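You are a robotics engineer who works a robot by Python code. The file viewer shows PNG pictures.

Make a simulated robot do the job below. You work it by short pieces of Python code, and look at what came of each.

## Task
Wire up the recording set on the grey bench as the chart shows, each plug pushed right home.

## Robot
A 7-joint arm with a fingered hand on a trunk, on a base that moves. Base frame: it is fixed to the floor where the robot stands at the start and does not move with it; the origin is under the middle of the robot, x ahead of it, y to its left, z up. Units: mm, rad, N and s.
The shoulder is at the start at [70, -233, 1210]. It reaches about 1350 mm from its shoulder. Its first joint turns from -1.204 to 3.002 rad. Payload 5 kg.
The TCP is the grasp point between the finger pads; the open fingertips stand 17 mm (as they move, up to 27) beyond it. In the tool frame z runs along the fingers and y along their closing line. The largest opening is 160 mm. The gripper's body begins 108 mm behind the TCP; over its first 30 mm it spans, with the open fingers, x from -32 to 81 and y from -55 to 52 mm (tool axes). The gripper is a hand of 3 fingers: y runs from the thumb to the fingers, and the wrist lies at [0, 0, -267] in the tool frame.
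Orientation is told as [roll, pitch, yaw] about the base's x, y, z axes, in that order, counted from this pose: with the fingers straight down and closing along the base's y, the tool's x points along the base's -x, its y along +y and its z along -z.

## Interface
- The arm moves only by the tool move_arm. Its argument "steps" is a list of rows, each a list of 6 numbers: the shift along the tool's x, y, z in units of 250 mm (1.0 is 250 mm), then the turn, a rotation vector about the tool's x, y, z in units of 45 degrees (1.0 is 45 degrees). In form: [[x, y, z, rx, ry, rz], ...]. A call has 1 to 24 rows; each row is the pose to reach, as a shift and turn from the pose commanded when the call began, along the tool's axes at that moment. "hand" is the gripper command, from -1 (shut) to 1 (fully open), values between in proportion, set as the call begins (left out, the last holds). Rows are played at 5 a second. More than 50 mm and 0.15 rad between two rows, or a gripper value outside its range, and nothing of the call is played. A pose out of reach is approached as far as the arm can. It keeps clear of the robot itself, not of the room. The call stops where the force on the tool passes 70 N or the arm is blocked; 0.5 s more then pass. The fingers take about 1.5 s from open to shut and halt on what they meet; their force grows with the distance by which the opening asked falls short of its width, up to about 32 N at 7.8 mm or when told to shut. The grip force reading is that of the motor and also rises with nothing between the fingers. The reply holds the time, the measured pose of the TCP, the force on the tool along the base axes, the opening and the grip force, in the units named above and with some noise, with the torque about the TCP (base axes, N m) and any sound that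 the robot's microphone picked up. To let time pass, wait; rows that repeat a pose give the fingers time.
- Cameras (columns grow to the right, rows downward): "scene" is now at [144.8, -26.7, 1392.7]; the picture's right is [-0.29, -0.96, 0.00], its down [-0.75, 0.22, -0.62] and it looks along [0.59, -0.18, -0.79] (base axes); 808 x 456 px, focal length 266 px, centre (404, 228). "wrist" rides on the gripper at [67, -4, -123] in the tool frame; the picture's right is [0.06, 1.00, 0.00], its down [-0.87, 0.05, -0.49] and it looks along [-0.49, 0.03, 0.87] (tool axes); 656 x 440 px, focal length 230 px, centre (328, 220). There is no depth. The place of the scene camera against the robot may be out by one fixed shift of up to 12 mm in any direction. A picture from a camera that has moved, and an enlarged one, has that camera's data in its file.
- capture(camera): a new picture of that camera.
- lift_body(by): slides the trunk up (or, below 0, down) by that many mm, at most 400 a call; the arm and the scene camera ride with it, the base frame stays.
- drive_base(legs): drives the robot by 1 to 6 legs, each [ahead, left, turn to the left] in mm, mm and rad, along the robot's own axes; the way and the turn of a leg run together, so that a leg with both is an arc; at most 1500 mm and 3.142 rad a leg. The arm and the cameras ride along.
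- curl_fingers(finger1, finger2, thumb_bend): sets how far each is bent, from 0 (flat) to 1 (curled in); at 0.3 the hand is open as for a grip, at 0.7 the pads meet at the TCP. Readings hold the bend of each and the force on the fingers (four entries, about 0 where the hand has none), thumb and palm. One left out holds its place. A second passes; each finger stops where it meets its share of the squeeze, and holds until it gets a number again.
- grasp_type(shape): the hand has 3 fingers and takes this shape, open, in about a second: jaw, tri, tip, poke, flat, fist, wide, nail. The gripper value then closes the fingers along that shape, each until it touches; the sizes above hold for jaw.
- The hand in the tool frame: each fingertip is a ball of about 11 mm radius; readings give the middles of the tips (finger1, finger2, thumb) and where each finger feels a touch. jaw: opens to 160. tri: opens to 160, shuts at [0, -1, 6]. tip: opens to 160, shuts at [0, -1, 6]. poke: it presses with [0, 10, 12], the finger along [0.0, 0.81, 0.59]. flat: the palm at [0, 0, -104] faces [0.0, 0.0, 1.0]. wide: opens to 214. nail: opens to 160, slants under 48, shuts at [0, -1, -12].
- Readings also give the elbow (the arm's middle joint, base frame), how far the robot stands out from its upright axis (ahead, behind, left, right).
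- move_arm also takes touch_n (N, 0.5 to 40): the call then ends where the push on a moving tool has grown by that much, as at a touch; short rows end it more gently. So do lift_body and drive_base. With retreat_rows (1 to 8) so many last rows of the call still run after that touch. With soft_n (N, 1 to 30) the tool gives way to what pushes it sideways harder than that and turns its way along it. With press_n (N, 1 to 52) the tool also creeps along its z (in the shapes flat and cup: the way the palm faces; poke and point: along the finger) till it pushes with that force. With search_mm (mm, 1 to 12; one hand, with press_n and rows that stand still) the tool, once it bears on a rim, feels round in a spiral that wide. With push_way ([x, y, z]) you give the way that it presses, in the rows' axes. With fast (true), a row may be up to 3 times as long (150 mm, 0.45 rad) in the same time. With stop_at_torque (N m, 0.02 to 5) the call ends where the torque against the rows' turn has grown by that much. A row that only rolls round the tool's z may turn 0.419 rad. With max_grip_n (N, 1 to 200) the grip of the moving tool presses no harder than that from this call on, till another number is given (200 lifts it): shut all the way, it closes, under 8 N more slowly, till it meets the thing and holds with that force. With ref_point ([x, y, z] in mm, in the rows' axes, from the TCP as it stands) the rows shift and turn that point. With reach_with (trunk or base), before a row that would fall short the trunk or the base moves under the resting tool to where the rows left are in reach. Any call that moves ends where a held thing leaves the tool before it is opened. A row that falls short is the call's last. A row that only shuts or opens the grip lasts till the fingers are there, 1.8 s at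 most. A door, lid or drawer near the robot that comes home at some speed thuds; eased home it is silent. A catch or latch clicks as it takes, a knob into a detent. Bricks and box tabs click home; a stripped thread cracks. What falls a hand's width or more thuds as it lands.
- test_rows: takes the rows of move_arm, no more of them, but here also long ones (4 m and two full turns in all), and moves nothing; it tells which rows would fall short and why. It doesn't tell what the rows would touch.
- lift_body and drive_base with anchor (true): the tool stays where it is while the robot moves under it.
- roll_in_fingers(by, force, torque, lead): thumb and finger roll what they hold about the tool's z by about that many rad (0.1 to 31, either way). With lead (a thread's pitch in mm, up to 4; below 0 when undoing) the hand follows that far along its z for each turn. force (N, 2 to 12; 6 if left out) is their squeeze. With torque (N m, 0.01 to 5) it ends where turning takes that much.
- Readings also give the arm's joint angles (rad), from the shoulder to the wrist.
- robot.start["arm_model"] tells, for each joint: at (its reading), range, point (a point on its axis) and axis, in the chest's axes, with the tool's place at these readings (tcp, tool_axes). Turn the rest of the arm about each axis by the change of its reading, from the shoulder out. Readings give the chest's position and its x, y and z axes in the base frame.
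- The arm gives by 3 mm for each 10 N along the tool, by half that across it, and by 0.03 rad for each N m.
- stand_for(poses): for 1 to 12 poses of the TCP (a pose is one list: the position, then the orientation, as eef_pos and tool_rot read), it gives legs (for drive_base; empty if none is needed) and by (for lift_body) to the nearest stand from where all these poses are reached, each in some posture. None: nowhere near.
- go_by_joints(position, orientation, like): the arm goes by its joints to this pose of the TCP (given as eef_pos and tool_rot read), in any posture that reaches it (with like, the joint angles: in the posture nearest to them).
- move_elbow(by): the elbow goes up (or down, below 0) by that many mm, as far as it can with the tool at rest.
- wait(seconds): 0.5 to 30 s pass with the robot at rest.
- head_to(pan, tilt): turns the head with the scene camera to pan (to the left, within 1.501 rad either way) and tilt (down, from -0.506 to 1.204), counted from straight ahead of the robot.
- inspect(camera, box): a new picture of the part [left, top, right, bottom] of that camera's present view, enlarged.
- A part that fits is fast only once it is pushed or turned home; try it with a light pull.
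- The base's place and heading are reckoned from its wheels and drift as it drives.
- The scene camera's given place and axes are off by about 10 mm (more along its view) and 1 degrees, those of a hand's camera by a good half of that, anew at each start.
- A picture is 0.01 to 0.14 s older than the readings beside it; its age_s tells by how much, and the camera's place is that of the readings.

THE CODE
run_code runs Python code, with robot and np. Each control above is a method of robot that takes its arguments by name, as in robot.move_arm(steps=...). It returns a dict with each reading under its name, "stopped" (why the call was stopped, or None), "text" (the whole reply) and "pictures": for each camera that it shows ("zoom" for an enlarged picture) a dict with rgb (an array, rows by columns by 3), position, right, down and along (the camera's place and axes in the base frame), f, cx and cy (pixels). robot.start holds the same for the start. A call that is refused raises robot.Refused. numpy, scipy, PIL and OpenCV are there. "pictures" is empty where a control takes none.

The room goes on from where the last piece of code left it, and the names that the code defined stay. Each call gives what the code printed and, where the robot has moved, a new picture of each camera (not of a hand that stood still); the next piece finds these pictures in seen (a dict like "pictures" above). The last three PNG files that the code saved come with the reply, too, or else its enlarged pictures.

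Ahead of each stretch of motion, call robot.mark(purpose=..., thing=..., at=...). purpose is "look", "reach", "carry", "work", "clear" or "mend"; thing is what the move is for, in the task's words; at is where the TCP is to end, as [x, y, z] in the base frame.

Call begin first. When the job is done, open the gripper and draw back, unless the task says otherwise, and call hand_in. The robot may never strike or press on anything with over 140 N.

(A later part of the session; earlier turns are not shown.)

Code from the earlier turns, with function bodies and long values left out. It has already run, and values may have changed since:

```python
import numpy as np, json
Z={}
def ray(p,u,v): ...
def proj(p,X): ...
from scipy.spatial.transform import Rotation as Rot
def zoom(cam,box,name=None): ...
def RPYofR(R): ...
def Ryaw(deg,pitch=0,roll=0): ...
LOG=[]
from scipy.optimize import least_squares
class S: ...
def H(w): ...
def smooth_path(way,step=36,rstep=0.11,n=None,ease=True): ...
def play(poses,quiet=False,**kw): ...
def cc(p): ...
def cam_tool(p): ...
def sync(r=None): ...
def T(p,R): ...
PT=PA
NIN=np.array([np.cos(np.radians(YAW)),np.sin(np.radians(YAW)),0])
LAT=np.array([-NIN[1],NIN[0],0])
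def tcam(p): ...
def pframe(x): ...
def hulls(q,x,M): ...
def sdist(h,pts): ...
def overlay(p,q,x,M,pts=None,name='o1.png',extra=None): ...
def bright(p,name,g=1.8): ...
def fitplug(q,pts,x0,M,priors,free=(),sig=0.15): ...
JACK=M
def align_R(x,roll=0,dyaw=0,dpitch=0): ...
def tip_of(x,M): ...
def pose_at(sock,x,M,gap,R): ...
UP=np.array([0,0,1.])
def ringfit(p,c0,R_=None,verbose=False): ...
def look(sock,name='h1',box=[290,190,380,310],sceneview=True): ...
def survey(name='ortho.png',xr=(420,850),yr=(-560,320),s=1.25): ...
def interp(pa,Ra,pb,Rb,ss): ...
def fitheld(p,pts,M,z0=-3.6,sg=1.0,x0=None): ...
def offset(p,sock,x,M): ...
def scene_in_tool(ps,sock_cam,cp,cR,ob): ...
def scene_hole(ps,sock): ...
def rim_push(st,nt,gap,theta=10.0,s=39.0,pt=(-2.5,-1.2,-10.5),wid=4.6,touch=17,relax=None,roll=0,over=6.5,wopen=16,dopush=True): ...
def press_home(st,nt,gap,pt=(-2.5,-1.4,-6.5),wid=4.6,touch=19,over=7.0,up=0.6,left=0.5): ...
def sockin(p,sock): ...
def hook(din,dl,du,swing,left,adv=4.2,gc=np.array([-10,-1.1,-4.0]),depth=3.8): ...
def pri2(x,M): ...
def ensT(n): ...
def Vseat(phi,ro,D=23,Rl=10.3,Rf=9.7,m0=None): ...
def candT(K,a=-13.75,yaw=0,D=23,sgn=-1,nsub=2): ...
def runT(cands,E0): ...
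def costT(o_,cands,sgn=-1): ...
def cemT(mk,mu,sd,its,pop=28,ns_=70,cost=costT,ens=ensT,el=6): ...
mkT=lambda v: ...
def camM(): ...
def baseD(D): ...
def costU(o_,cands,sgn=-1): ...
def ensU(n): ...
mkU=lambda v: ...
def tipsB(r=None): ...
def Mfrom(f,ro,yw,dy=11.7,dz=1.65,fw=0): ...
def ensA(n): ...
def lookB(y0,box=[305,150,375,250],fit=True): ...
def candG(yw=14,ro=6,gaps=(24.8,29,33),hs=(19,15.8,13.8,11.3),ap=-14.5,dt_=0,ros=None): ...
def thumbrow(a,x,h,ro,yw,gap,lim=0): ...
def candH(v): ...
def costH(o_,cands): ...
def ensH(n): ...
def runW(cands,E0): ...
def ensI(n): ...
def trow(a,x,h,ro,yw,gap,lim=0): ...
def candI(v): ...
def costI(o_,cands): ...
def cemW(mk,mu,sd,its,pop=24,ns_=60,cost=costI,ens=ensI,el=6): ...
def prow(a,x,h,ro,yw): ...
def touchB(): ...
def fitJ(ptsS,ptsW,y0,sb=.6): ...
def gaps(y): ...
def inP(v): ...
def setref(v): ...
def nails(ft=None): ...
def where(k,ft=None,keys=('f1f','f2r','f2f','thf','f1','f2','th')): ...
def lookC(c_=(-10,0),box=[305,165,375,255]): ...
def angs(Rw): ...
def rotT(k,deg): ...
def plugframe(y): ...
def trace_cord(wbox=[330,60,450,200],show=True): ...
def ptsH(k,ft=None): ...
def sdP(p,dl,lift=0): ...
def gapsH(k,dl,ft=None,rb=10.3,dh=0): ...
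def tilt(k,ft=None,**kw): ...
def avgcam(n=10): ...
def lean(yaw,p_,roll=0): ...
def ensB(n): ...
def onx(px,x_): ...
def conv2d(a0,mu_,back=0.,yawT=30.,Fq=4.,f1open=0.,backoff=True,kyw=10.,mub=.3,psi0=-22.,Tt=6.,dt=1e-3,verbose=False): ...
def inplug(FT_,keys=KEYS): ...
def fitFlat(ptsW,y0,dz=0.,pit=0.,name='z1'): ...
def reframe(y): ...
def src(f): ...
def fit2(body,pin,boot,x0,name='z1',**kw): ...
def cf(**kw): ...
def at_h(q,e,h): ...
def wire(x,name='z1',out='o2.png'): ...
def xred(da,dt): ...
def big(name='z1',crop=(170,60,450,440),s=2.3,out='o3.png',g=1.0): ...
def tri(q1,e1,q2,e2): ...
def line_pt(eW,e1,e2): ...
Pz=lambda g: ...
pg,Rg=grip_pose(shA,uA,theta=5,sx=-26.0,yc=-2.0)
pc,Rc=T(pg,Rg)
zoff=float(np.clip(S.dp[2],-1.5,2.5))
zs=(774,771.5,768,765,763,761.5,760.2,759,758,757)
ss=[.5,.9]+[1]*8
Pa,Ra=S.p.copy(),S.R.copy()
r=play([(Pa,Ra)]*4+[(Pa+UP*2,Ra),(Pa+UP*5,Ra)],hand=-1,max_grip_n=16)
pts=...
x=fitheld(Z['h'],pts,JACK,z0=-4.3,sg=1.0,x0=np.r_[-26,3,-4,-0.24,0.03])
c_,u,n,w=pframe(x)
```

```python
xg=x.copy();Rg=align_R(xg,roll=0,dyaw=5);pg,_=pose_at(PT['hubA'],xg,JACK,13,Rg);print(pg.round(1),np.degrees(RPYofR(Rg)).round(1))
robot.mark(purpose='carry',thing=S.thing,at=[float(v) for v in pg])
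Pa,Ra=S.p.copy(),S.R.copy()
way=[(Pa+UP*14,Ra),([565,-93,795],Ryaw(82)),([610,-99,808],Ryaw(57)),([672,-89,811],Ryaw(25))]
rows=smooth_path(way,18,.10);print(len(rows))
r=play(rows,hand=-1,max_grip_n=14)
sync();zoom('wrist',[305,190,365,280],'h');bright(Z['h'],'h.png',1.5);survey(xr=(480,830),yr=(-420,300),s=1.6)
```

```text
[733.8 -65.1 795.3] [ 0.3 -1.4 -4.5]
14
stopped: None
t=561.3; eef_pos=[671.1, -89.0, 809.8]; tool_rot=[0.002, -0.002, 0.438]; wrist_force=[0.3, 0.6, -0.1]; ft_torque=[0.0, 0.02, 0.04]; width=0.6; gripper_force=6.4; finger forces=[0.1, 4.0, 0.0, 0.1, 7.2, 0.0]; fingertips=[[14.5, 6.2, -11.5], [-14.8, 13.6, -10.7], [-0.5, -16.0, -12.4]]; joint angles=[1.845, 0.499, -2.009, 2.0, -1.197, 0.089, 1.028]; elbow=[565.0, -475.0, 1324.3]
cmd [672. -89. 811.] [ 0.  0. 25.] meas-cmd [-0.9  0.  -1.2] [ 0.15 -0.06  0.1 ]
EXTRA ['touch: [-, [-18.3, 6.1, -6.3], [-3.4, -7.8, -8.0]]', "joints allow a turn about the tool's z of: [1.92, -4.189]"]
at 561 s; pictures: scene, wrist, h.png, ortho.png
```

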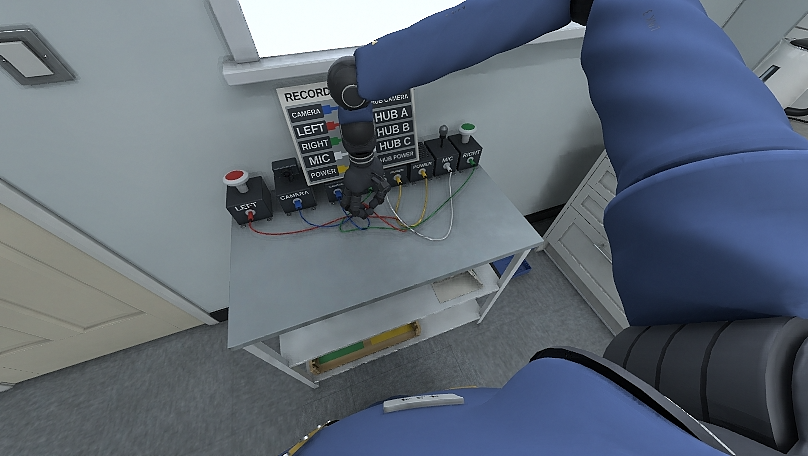

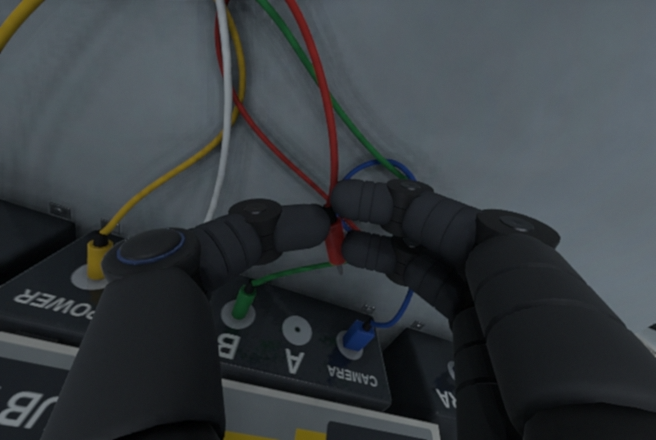

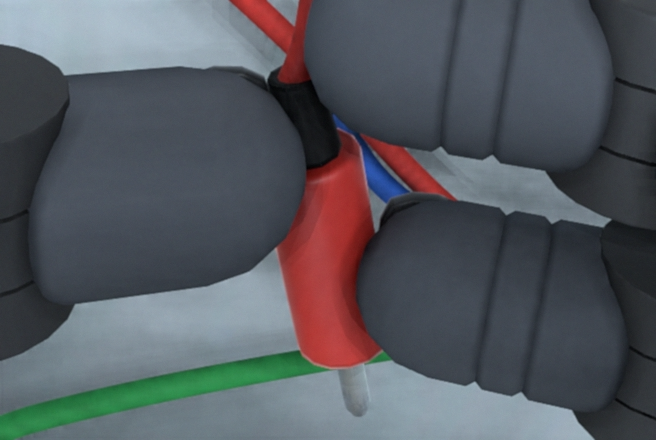

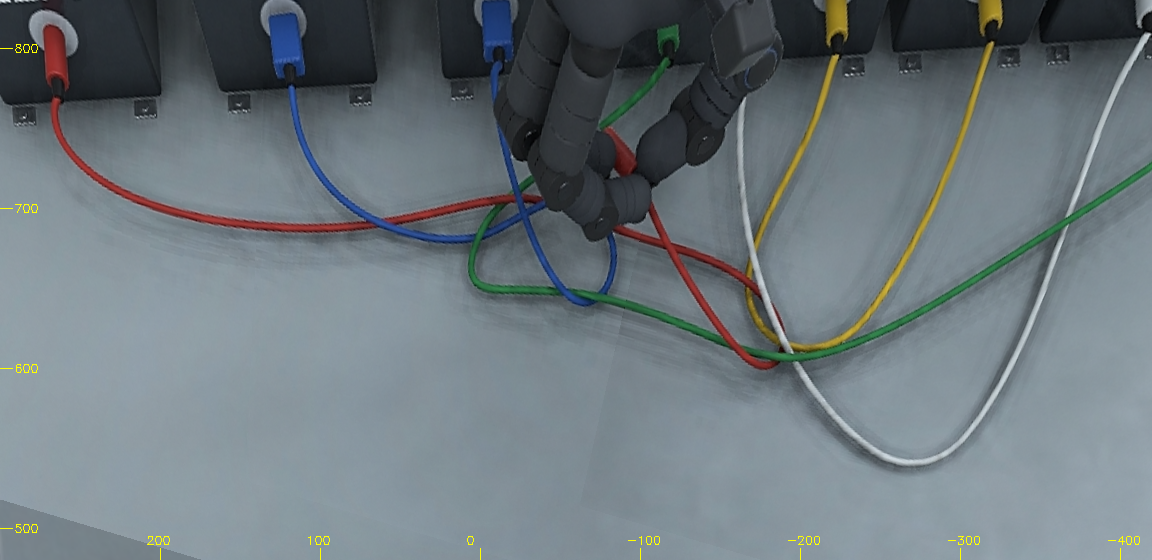

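```python
S.dp=np.array([-.3,-.2,1.4]);S.dR=np.eye(3);pe,Re=T(pg,Rg)
way=[([705,-77,808],Ryaw(8,-.7,0)),([725,-68,802],Ryaw(-1.5,-1.2,.2)),(pe,Re)]
rows=smooth_path(way,9,.08);print(len(rows))
r=play(rows)
print(sync(),S.dp.round(1));zoom('wrist',[305,190,365,280],'h');bright(Z['h'],'h.png',1.5);look('hubA',sceneview=False);survey(xr=(480,830),yr=(-420,300),s=1.6)
```

```text
9
stopped: None
t=563.7; eef_pos=[732.7, -64.8, 796.2]; tool_rot=[0.007, -0.026, -0.077]; wrist_force=[-0.3, -0.1, 0.2]; ft_torque=[-0.02, 0.01, -0.02]; width=0.6; gripper_force=6.0; finger forces=[0.0, 4.8, 0.0, 0.1, 7.5, 0.0]; fingertips=[[14.5, 6.2, -11.5], [-14.4, 13.3, -11.3], [-0.5, -16.0, -12.4]]; joint angles=[1.787, 0.447, -1.97, 1.845, -1.216, 0.077, 1.456]; elbow=[584.3, -442.8, 1296.6]
cmd [733.5 -65.3 796.7] [ 0.33 -1.41 -4.54] meas-cmd [-0.8  0.5 -0.5] [ 0.07 -0.08  0.13]
EXTRA ['touch: [-, [-17.7, 4.7, -6.0], [-3.3, -7.4, -7.9]]', "joints allow a turn about the tool's z of: [1.571, -4.538]"]
(array([733.8, -65.5, 794.6]), array([ 0.46, -1.54, -4.36])) [-0.3  0.2  2.1]
at 564 s; pictures: scene, wrist, h.png, h1.png, ortho.png
```

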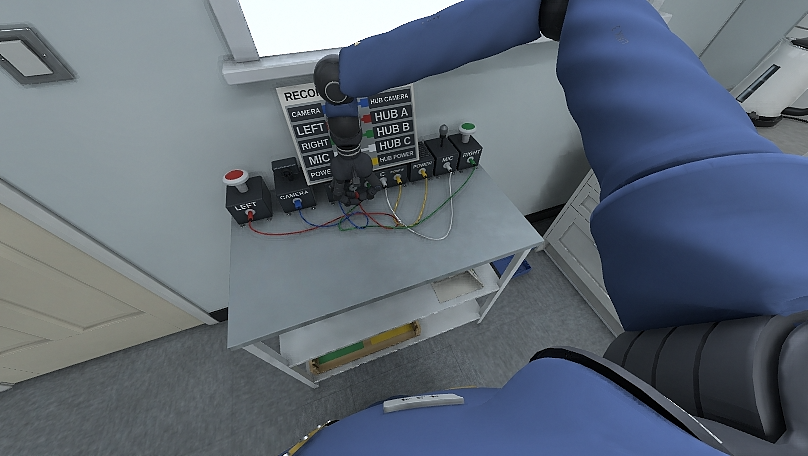

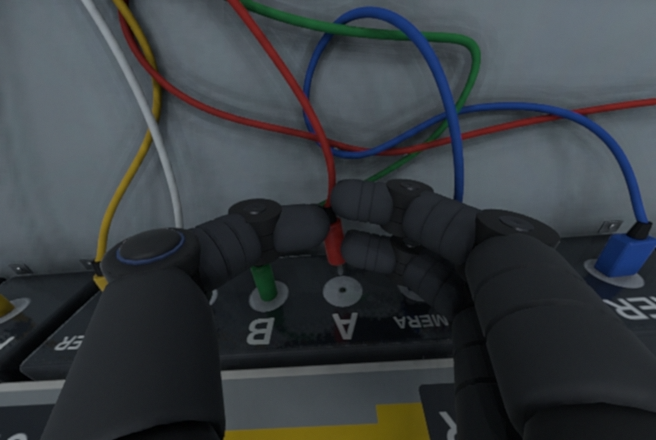

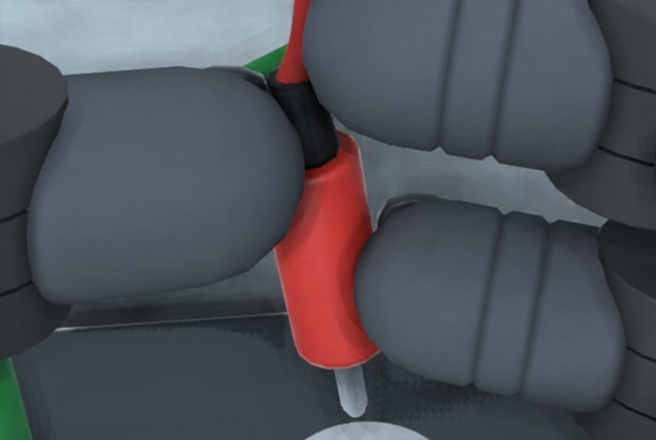

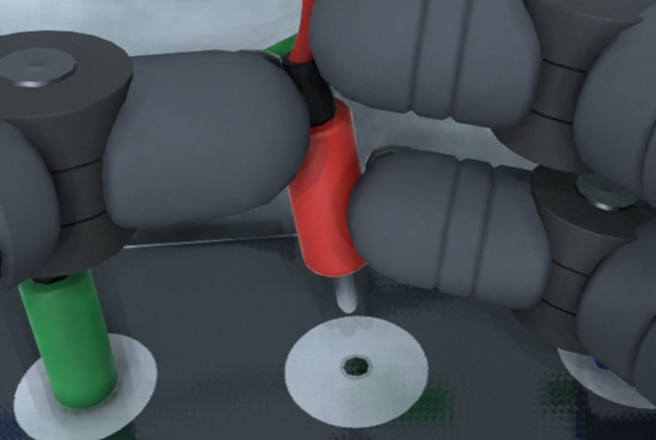

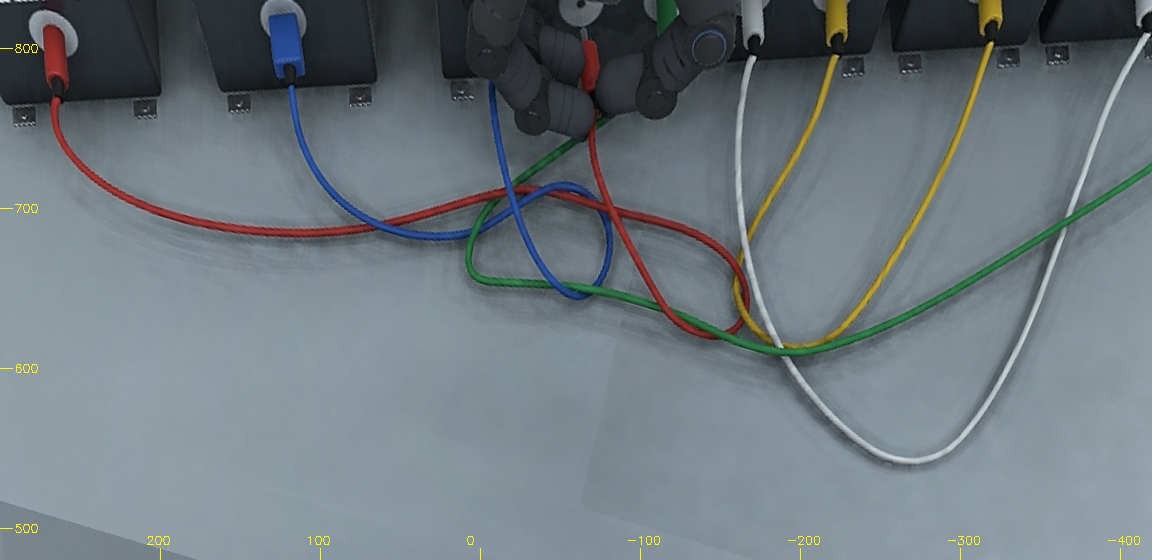

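```python
sc=cc(robot.capture(camera='scene')['pictures']['scene']);c=proj(sc,PT['hubA']);zoom('scene',[c[0]-8,c[1]-5,c[0]+10,c[1]+17],'h1s');bright(Z['h1s'],'h1s.png',1.5)
ptsW=dict(body=np.array([(275,255),(285,305),(296,350),(308,363),(334,369),(360,364),(377,352),(371,226),(366,185),(360,150),(350,135)],float),pin=np.array([(335,378),(342,405),(362,372),(366,405),(355,418)],float),boot=np.array([(271,84),(311,88),(322,106),(333,126)],float))
x=fitheld(Z['h'],ptsW,JACK,z0=-4.3,sg=1.0,x0=xg)
sk,d=offset(Z['h1'],'hubA',x,JACK);print(scene_hole(Z['h1s'],'hubA'))
```

```text
shoulder [-28.6   2.8  -4.7] angles [-12.7   2. ] tip [-41.6   5.7  -4.2] cost 18.3
ring pts 90 inliers 90 rms 0.039
socket - tip: in, left, up [12.71  0.57  1.79] plug axis left, up (deg) [ 4.8 -0.4]
[387.58074361 131.71654989]
at 564 s; pictures: h1s.png, o1.png
```

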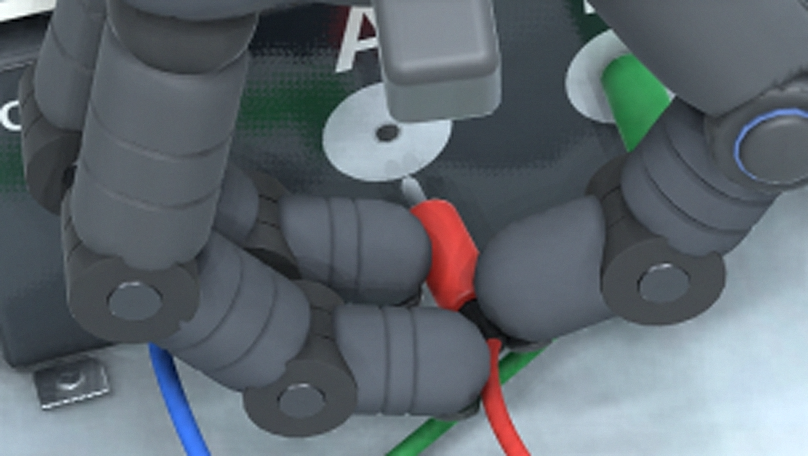

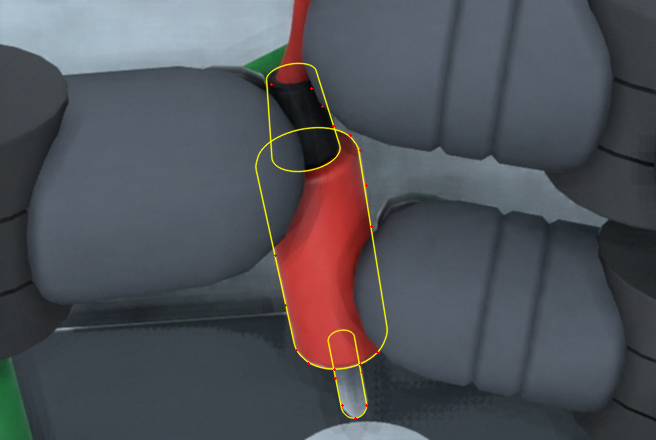

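```python
def jointJ(x0,sock,ptsW,ptsS,pw,holeS=None):
    sk=ringfit(Z['h1'],PT[sock],verbose=True);cp,cR=cam_tool(Z['h1']);qs=scene_in_tool(Z['h1s'],sk,cp,cR,scene_hole(Z['h1s'],sock) if holeS is None else holeS);qw=tcam(pw)
    def f(x):
        o=[]
        for q_,pts in ((qw,ptsW),(qs,ptsS)):
            hs=hulls(q_,x,JACK);d=np.linalg.norm(x[:3]-q_['position'])/q_['f'];o+=[sdist(hs[k],np.array(P_,float))*d/(.15 if q_ is qw else .25) for k,P_ in pts.items()]
        return np.concatenate(o)
    sc_=np.array([1,1,1,.03,.03]);s=least_squares(lambda d:f(x0+(d-100)*sc_),np.full(5,100.),diff_step=3e-4,loss='soft_l1');x=x0+(s.x-100)*sc_
    overlay(pw,qw,x,JACK,ptsW);overlay(Z['h1s'],qs,x,JACK,ptsS,name='o2.png');print(x[:3].round(1),np.degrees(x[3:]).round(1),'cost',round(s.cost,1));offset(Z['h1'],sock,x,JACK);return x,sk
ptsS=dict(body=[(412,210),(424,201),(440,198),(453,207),(466,228),(476,250),(428,280),(437,302),(448,308)],pin=[(402,184),(407,177),(415,179),(423,196),(410,203)])
xj,sk=jointJ(x,'hubA',ptsW,ptsS,Z['h'])
```

```text
ring pts 90 inliers 90 rms 0.039
[-27.5   2.7  -5.8] [-12.9   3.1] cost 28.5
ring pts 90 inliers 90 rms 0.039
socket - tip: in, left, up [13.79  0.51  0.95] plug axis left, up (deg) [ 5.  -1.5]
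at 564 s; pictures: o1.png, o2.png
```

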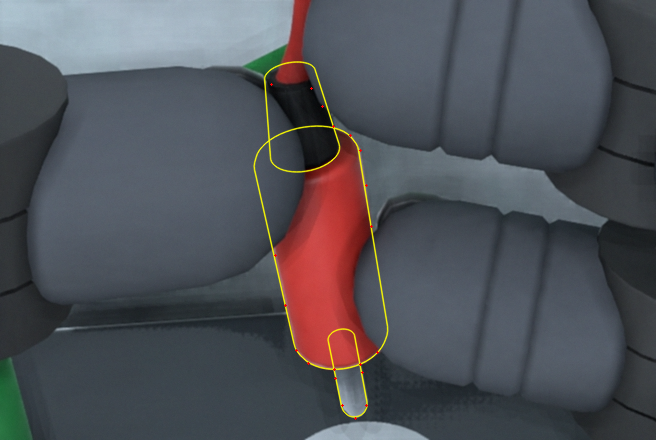

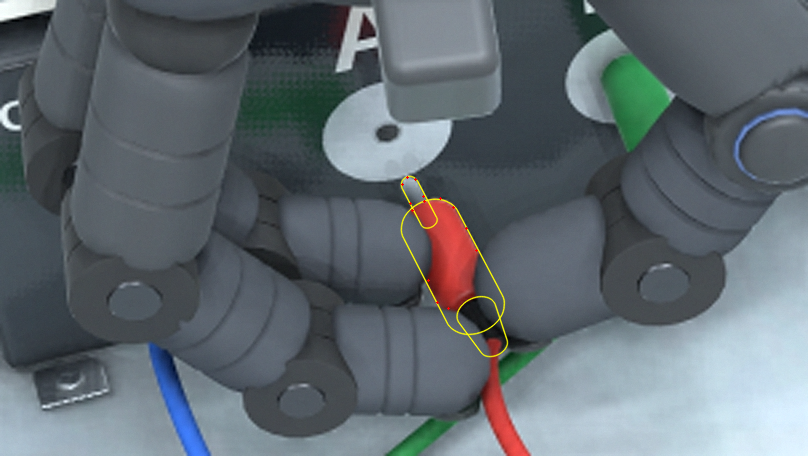

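```python
x=(x+2*xj)/3;cp,cR=cam_tool(Z['h1']);S.dp=S.p-cp;S.dR=S.R@cR.T
Rg=align_R(x,roll=0,dyaw=4.5,dpitch=0);pg,_=pose_at(sk,x,JACK,3.2,Rg);pg,Rg=T(pg,Rg);print(pg.round(1),np.degrees(RPYofR(Rg)).round(1))
robot.mark(purpose='work',thing=S.thing,at=[float(v) for v in pg+NIN*16.5])
r=play(interp(S.p,S.R,pg,Rg,(.4,.8,1)),touch_n=3.5)
zoom('wrist',[290,190,380,310],'h1');bright(Z['h1'],'h1.png',1.5);sk,d=offset(Z['h1'],'hubA',x,JACK)
zoom('wrist',[328,260,354,286],'h2');bright(Z['h2'],'h2.png',1.7)
sc=cc(robot.capture(camera='scene')['pictures']['scene']);c=proj(sc,PT['hubA']);zoom('scene',[c[0]-8,c[1]-5,c[0]+10,c[1]+17],'h1s');big('h1s',crop=(300,70,500,250),s=4,out='h1s.png')
```

```text
[743.7 -63.8 797.1] [ 0.5 -2.6 -5. ]
stopped: None
t=564.8; eef_pos=[744.3, -64.3, 797.5]; tool_rot=[0.011, -0.041, -0.084]; wrist_force=[-1.4, -2.0, 0.0]; ft_torque=[0.11, -0.05, 0.0]; width=0.5; gripper_force=10.8; finger forces=[0.1, 6.8, 0.0, 0.0, 8.3, 0.0]; fingertips=[[15.1, 4.4, -10.7], [-14.4, 13.3, -11.3], [-0.5, -16.0, -12.4]]; joint angles=[1.787, 0.442, -1.969, 1.829, -1.215, 0.066, 1.454]; elbow=[581.8, -444.6, 1297.0]
cmd [743.7 -63.8 797.1] [ 0.48 -2.56 -4.99] meas-cmd [ 0.6 -0.5  0.4] [0.17 0.19 0.18]
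EXTRA ['touch: [-, [-18.8, 5.3, -4.3], [-4.1, -8.0, -7.5]]', "joints allow a turn about the tool's z of: [1.571, -4.538]"]
ring pts 69 inliers 69 rms 0.039
socket - tip: in, left, up [ 2.56  0.03 -0.25] plug axis left, up (deg) [ 4.3 -0.2]
at 565 s; pictures: scene, wrist, h1.png, h2.png, h1s.png
```

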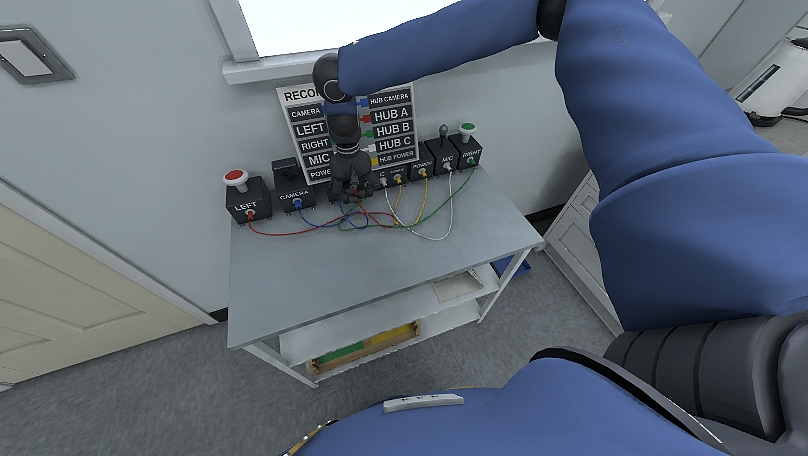

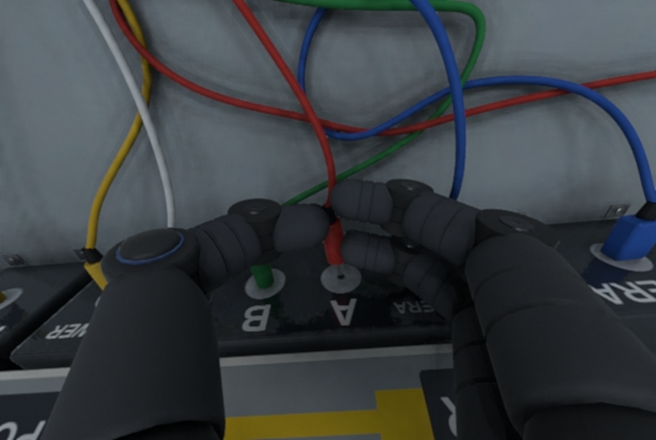

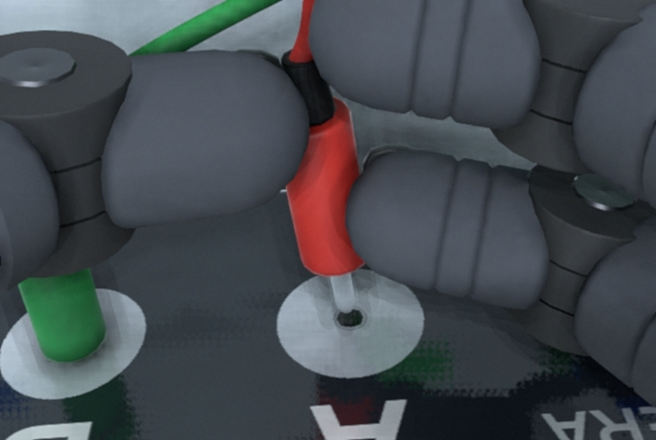

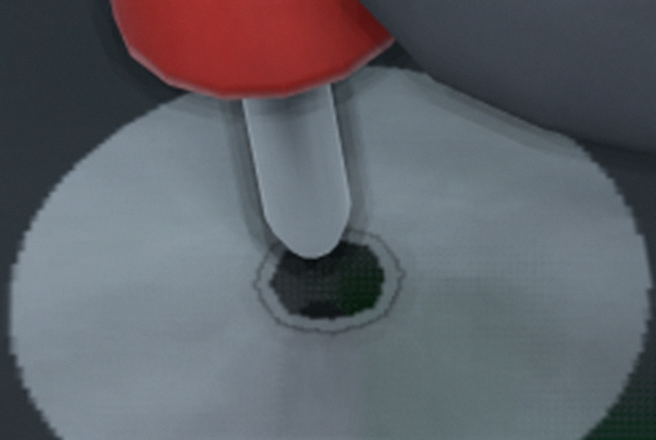

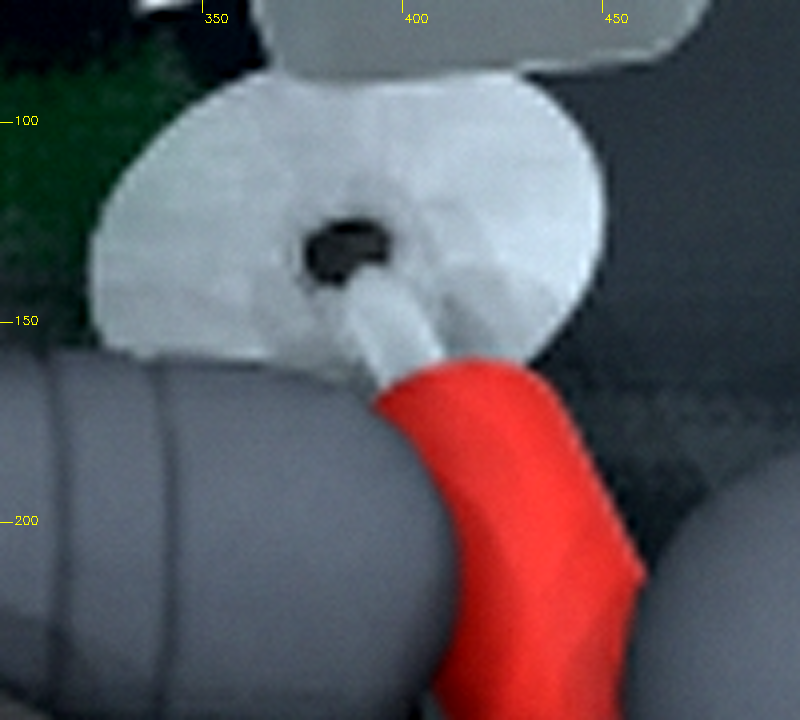

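```python
r=robot.wait(seconds=0.5);S.last=r;print(r['wrist_force'],r['ft_torque'],r['finger forces'],r['touch'])
sc=cc(robot.capture(camera='scene')['pictures']['scene']);c=proj(sc,PT['hubCAM']);zoom('scene',[c[0]-14,c[1]-16,c[0]+30,c[1]+14],'zs');bright(Z['zs'],'zs.png',1.6)
zoom('wrist',[350,205,490,335],'h3');bright(Z['h3'],'h3.png',1.9)
cp,cR=cam_tool(Z['h3']);print('blue shoulder, tail in tool',(cR.T@(PT['hubCAM']-cp)).round(1),(cR.T@(PT['hubCAM']-NIN*27.5-cp)).round(1))
```

```text
[0.6, -3.4, 1.3] [0.06, -0.01, -0.01] [0.6, 8.4, 0.1, 0.0, 13.1, 0.0] [[8.5, -2.9, -6.3], [-17.2, 4.7, -4.3], [-3.2, -8.2, -6.9]]
blue shoulder, tail in tool [-36.7  56.1  -4.4] [-9.5 52.  -5.6]
at 566 s; pictures: scene, wrist, zs.png, h3.png
```

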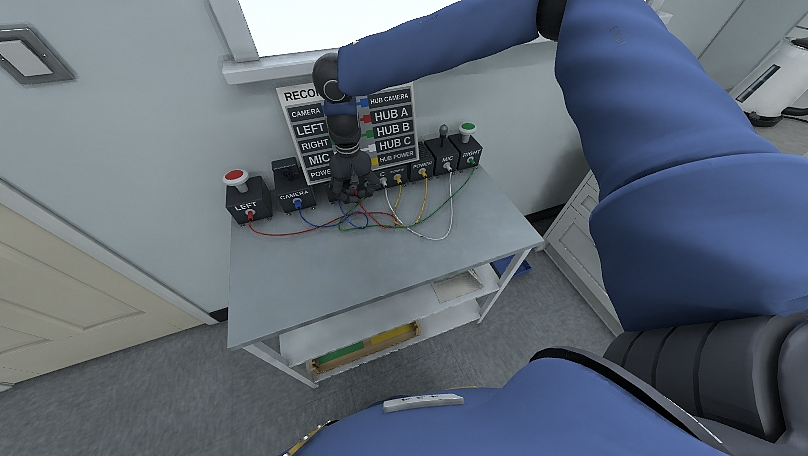

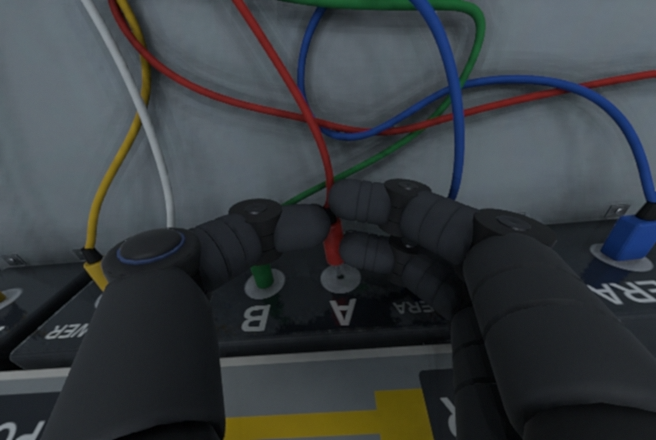

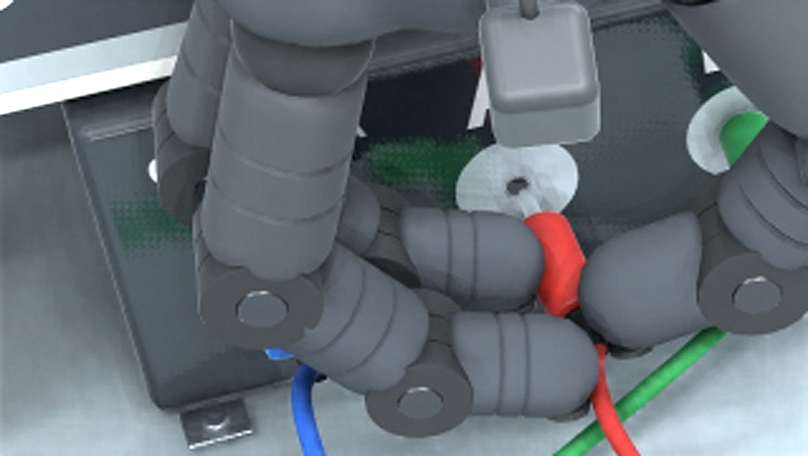

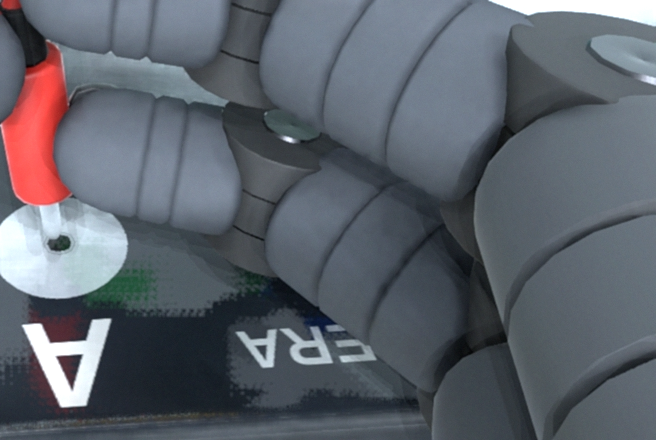

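```python
zoom('wrist',[290,190,380,310],'h1');sk=ringfit(Z['h1'],PT['hubA'],verbose=True);cp,cR=cam_tool(Z['h1'])
qs=scene_in_tool(Z['zs'],sk,cp,cR,(517,185));pw=robot.capture(camera='wrist')['pictures']['wrist']
zoom('wrist',[220,160,460,300],'h4');bright(Z['h4'],'h4.png',2.0)
for nm,q1,e1,e2 in [('thumb distal',tcam(pw),(256,212),(757,294)),('f1 distal',tcam(pw),(409,187),(420,402)),('f1 knuckle',tcam(pw),(503,222),(262,309))]:
    P_,e=tri(q1,e1,qs,e2);print(nm,P_.round(1),round(e,2))
o_,d_=ray(tcam(Z['h3']),293,125);print('f2 disc',(o_+d_*(-3.5-o_[0])/d_[0]).round(1))
print({k:(np.round([(PT[k]-PT['hubA'])@v for v in (NIN,LAT,UP)],1)).tolist() for k in ('hubCAM','hubB','hubC')})
print('socket in tool',(cR.T@(sk-cp)).round(1),S.last['fingertips'])
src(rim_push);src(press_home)
sc=cc(robot.capture(camera='scene')['pictures']['scene']);c=proj(sc,PT['hubA']);zoom('scene',[c[0]-22,c[1]-14,c[0]+30,c[1]+16],'zs2');bright(Z['zs2'],'zs2.png',1.7)
```

```text
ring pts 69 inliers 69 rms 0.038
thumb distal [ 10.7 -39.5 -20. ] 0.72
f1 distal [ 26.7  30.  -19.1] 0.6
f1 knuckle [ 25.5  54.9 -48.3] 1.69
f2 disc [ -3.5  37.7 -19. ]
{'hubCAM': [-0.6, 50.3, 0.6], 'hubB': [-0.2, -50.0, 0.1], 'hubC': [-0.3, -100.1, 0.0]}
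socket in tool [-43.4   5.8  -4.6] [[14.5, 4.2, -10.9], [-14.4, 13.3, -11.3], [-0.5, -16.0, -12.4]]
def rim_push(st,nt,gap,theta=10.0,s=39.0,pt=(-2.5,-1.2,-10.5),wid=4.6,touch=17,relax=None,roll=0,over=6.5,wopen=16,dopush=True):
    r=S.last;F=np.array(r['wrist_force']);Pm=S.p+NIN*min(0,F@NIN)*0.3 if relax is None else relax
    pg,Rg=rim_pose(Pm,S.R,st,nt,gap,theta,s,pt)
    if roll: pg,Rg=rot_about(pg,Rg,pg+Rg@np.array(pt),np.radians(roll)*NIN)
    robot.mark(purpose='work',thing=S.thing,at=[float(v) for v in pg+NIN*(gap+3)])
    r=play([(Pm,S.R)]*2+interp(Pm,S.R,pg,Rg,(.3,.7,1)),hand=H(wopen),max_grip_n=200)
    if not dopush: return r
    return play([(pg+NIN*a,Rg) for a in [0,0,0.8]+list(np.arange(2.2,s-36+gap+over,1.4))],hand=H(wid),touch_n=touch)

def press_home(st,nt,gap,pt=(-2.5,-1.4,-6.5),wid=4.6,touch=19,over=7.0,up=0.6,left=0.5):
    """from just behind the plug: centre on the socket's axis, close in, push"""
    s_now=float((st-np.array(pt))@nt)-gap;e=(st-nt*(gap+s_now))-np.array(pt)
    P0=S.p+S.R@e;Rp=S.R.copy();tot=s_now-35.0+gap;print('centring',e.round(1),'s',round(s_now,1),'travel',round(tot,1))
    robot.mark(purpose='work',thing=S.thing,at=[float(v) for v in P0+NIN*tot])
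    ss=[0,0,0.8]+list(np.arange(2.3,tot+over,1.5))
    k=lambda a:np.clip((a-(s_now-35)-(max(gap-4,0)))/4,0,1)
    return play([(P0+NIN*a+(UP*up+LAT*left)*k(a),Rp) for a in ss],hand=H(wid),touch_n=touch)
at 567 s; pictures: h1.png, h4.png, zs2.png
```

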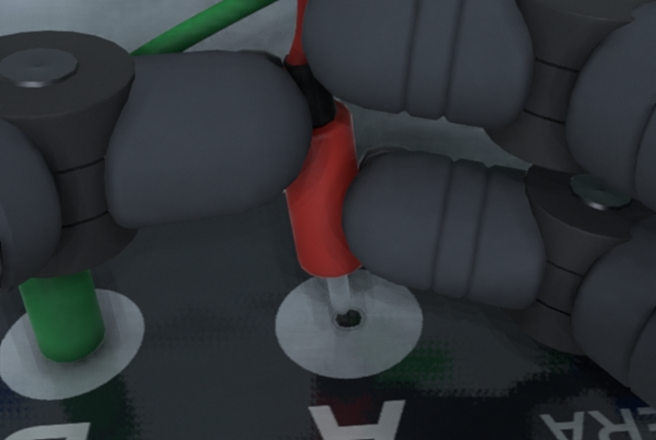

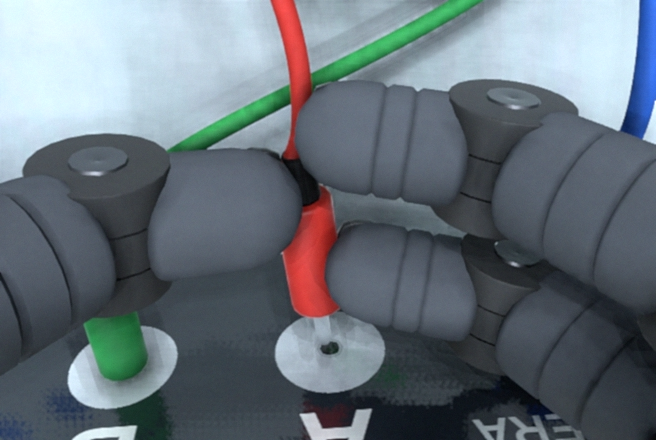

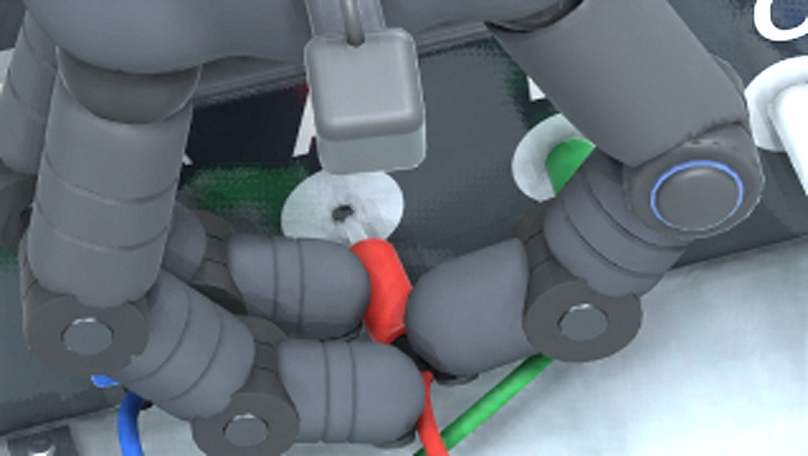

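```python
tp=tip_of(x,JACK);G0=S.p+S.R@tp
Rk=Rot.from_rotvec(LAT*np.radians(2.2)).as_matrix()@Rot.from_rotvec(NIN*np.radians(4)).as_matrix()@S.R
pk=G0-LAT*.5-UP*.3-Rk@tp
r=play(interp(S.p,S.R,pk,Rk,(.5,1))+[(pk,Rk)])
zoom('wrist',[305,190,365,280],'h');bright(Z['h'],'h.png',1.5)
zoom('wrist',[290,190,380,310],'h1');sk,d=offset(Z['h1'],'hubA',x,JACK)
zoom('wrist',[328,260,354,286],'h2');overlay(Z['h2'],tcam(Z['h2']),x,JACK,{})
sc=cc(robot.capture(camera='scene')['pictures']['scene']);c=proj(sc,PT['hubA']);zoom('scene',[c[0]-8,c[1]-5,c[0]+10,c[1]+17],'h1s');big('h1s',crop=(300,70,500,250),s=4,out='h1s.png')
```

```text
stopped: None
t=568.1; eef_pos=[744.5, -63.6, 798.1]; tool_rot=[0.073, 0.005, -0.088]; wrist_force=[0.1, 0.9, -0.3]; ft_torque=[0.02, 0.0, 0.01]; width=0.2; gripper_force=14.1; finger forces=[0.2, 6.8, 0.0, 0.0, 13.7, 0.0]; fingertips=[[14.9, 5.4, -10.7], [-15.3, 11.6, -11.4], [-0.5, -16.0, -12.4]]; joint angles=[1.772, 0.478, -1.955, 1.815, -1.176, 0.115, 1.415]; elbow=[574.7, -458.5, 1292.7]
cmd [743.5 -63.9 798.4] [ 4.11  0.22 -5.14] meas-cmd [ 1.   0.3 -0.3] [0.08 0.06 0.1 ]
EXTRA ['touch: [-, [-18.3, 4.9, -6.6], [-2.5, -7.8, -7.3]]', "joints allow a turn about the tool's z of: [1.571, -4.538]"]
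ring pts 69 inliers 69 rms 0.039
socket - tip: in, left, up [ 2.57  0.23 -0.04] plug axis left, up (deg) [ 4.5 -2. ]
at 568 s; pictures: scene, wrist, h2.png, o1.png, h1s.png
```

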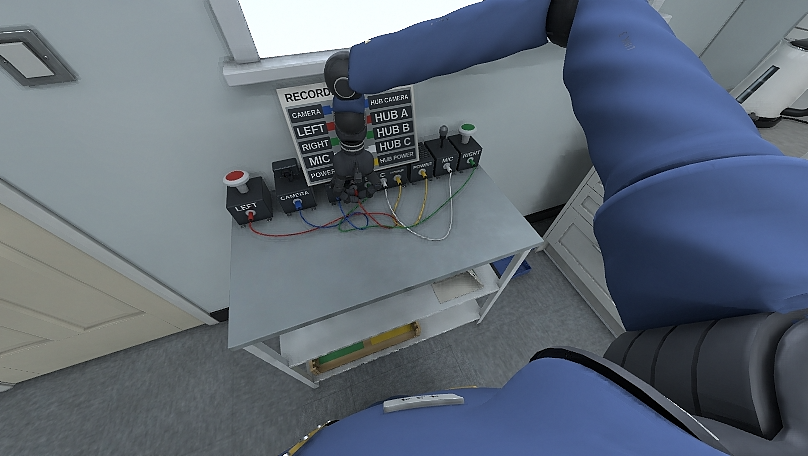

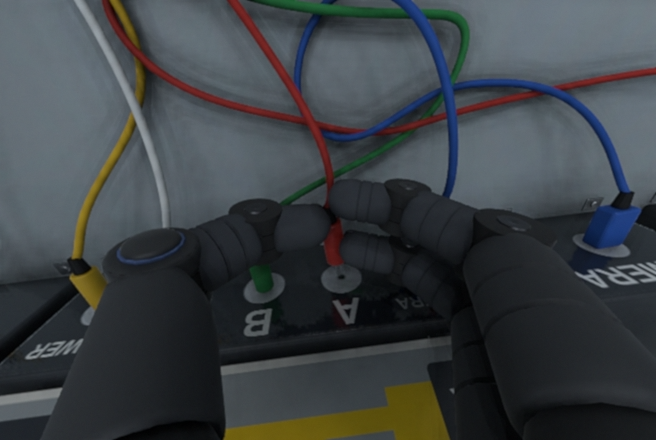

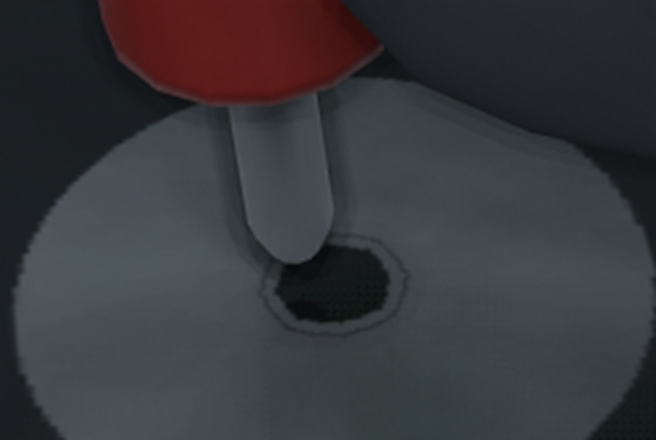

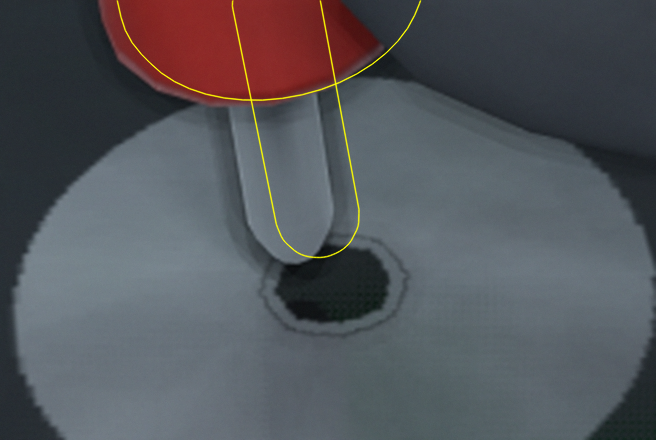

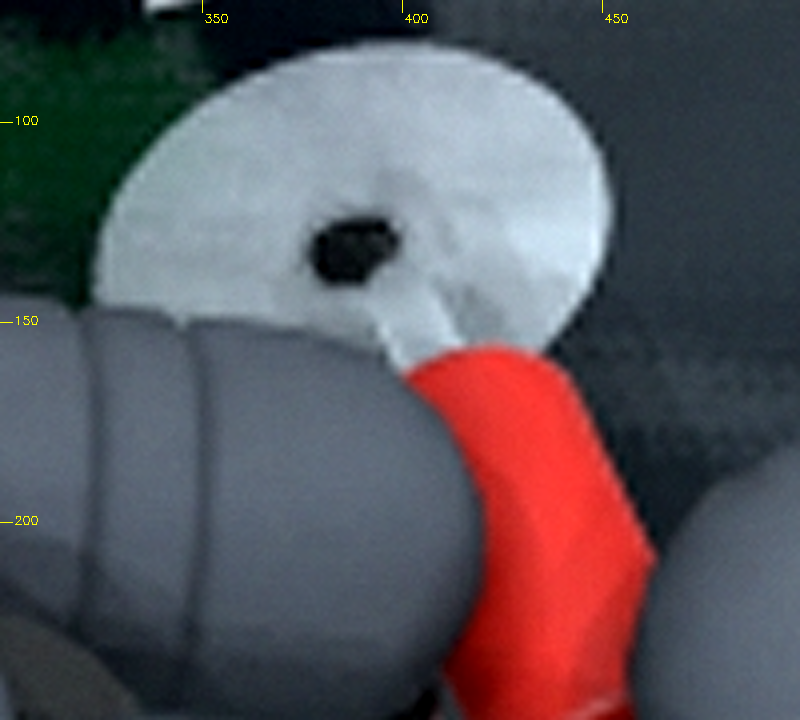

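```python
r=hook(2.4,1.3,0.0,6.0,2.0)
zoom('wrist',[305,190,365,280],'h');bright(Z['h'],'h.png',1.5);look('hubA')
st,nt=sockin(Z['h1'],'hubA');print(st.round(1),np.degrees([np.arctan2(-nt[1],-nt[0]),np.arcsin(nt[2])]).round(1))
```

```text
stopped: None
t=569.4; eef_pos=[748.4, -62.8, 798.2]; tool_rot=[0.073, 0.005, -0.09]; wrist_force=[-3.2, 0.3, 1.0]; ft_torque=[-0.03, -0.07, -0.02]; width=0.2; gripper_force=14.2; finger forces=[0.0, 8.7, 0.0, 0.0, 15.6, 0.0]; fingertips=[[14.9, 5.4, -10.7], [-15.3, 11.6, -11.4], [-0.5, -16.0, -12.4]]; joint angles=[1.77, 0.473, -1.955, 1.799, -1.176, 0.119, 1.407]; elbow=[580.3, -458.6, 1291.8]
cmd [749.6 -62.2 798.4] [ 4.11  0.22 -5.14] meas-cmd [-1.2 -0.6 -0.2] [ 0.08  0.06 -0.02]
EXTRA ['touch: [-, [-18.3, 5.6, -6.7], [-3.2, -8.0, -7.8]]', "joints allow a turn about the tool's z of: [1.571, -4.538]"]
stopped: None
t=570.5; eef_pos=[751.6, -62.9, 797.7]; tool_rot=[0.071, 0.006, 0.004]; wrist_force=[-4.0, -2.5, 2.3]; ft_torque=[0.01, -0.06, -0.12]; width=0.2; gripper_force=14.1; finger forces=[0.1, 5.8, 0.0, 0.1, 18.2, 0.1]; fingertips=[[14.9, 5.4, -10.7], [-14.5, 11.7, -12.3], [-0.5, -16.0, -12.4]]; joint angles=[1.773, 0.466, -1.963, 1.785, -1.175, 0.133, 1.306]; elbow=[580.6, -452.3, 1293.7]
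cmd [753.5 -61.  798.4] [4.11 0.22 0.86] meas-cmd [-1.9 -1.9 -0.7] [-0.04  0.13 -0.63]
EXTRA ['touch: [-, [-17.7, 3.1, -7.3], [-1.9, -8.0, -7.4]]', "joints allow a turn about the tool's z of: [1.745, -4.538]"]
ring pts 60 inliers 60 rms 0.038
[-35.1   0.1  -6.1] [-3. -0.]
at 571 s; pictures: scene, wrist, h.png, h1.png, h1s.png
```

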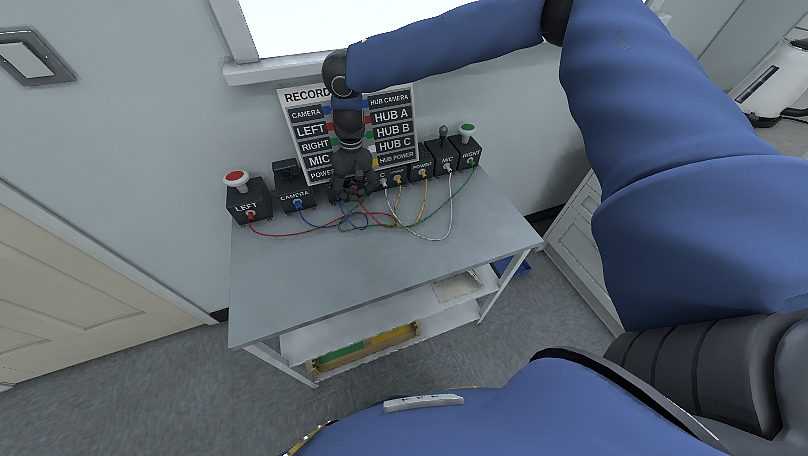

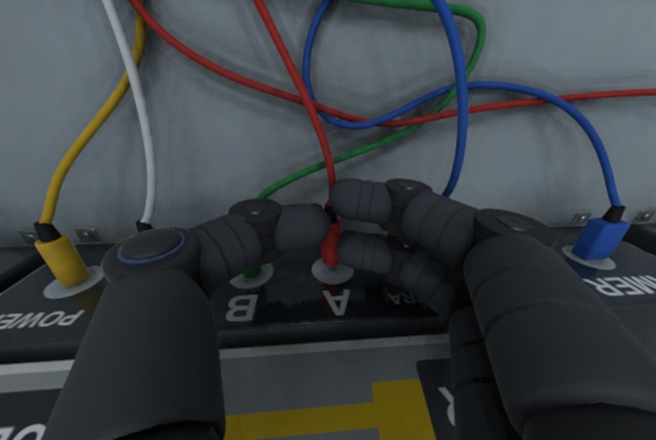

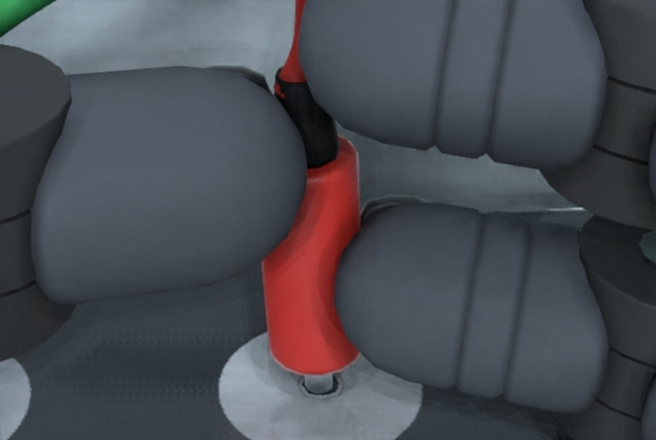

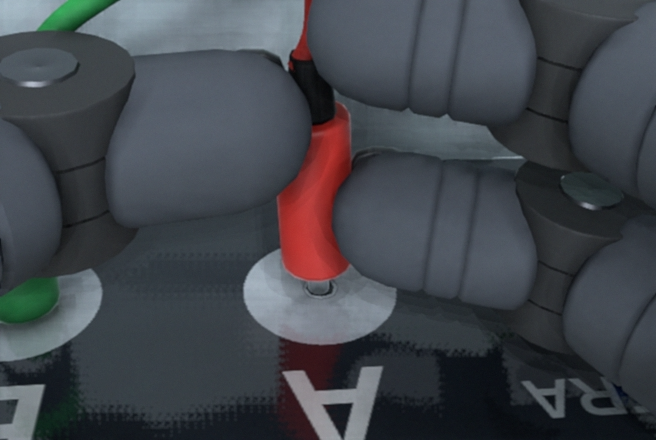

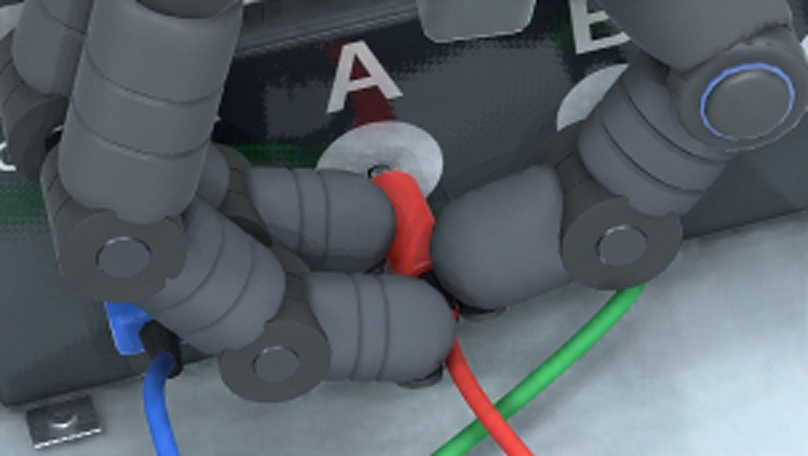

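```python
pts=dict(body=np.array([(262,265),(266,310),(270,350),(282,367),(308,374),(334,372),(352,360),(358,225),(358,185),(357,152),(348,140)],float),pin=np.array([(305,381),(333,380)],float),boot=np.array([(275,84),(306,88),(322,108),(335,130)],float))
q=tcam(Z['h']);x1,_,c=fitplug(q,pts,np.r_[-28,0,-5,-.08,0.02],JACK,pri2);overlay(Z['h'],q,x1,JACK,pts)
print(x1[:3].round(1),np.degrees(x1[3:]).round(1),'gap',((st-x1[:3])@nt).round(2),round(c,1))
c_,u,n,w=pframe(x1);cp,cR=cam_tool(Z['h']);g_=c_-18*u;ax=st+nt*((g_-st)@nt);d=cR@(ax-g_);print('grip centre to axis: left, up',np.round([d@LAT,d[2]],2))
```

```text
[-28.8  -0.4  -6.1] [-6.8 -0. ] gap 6.39 27.3
grip centre to axis: left, up [1.39 0.17]
at 571 s; pictures: o1.png
```

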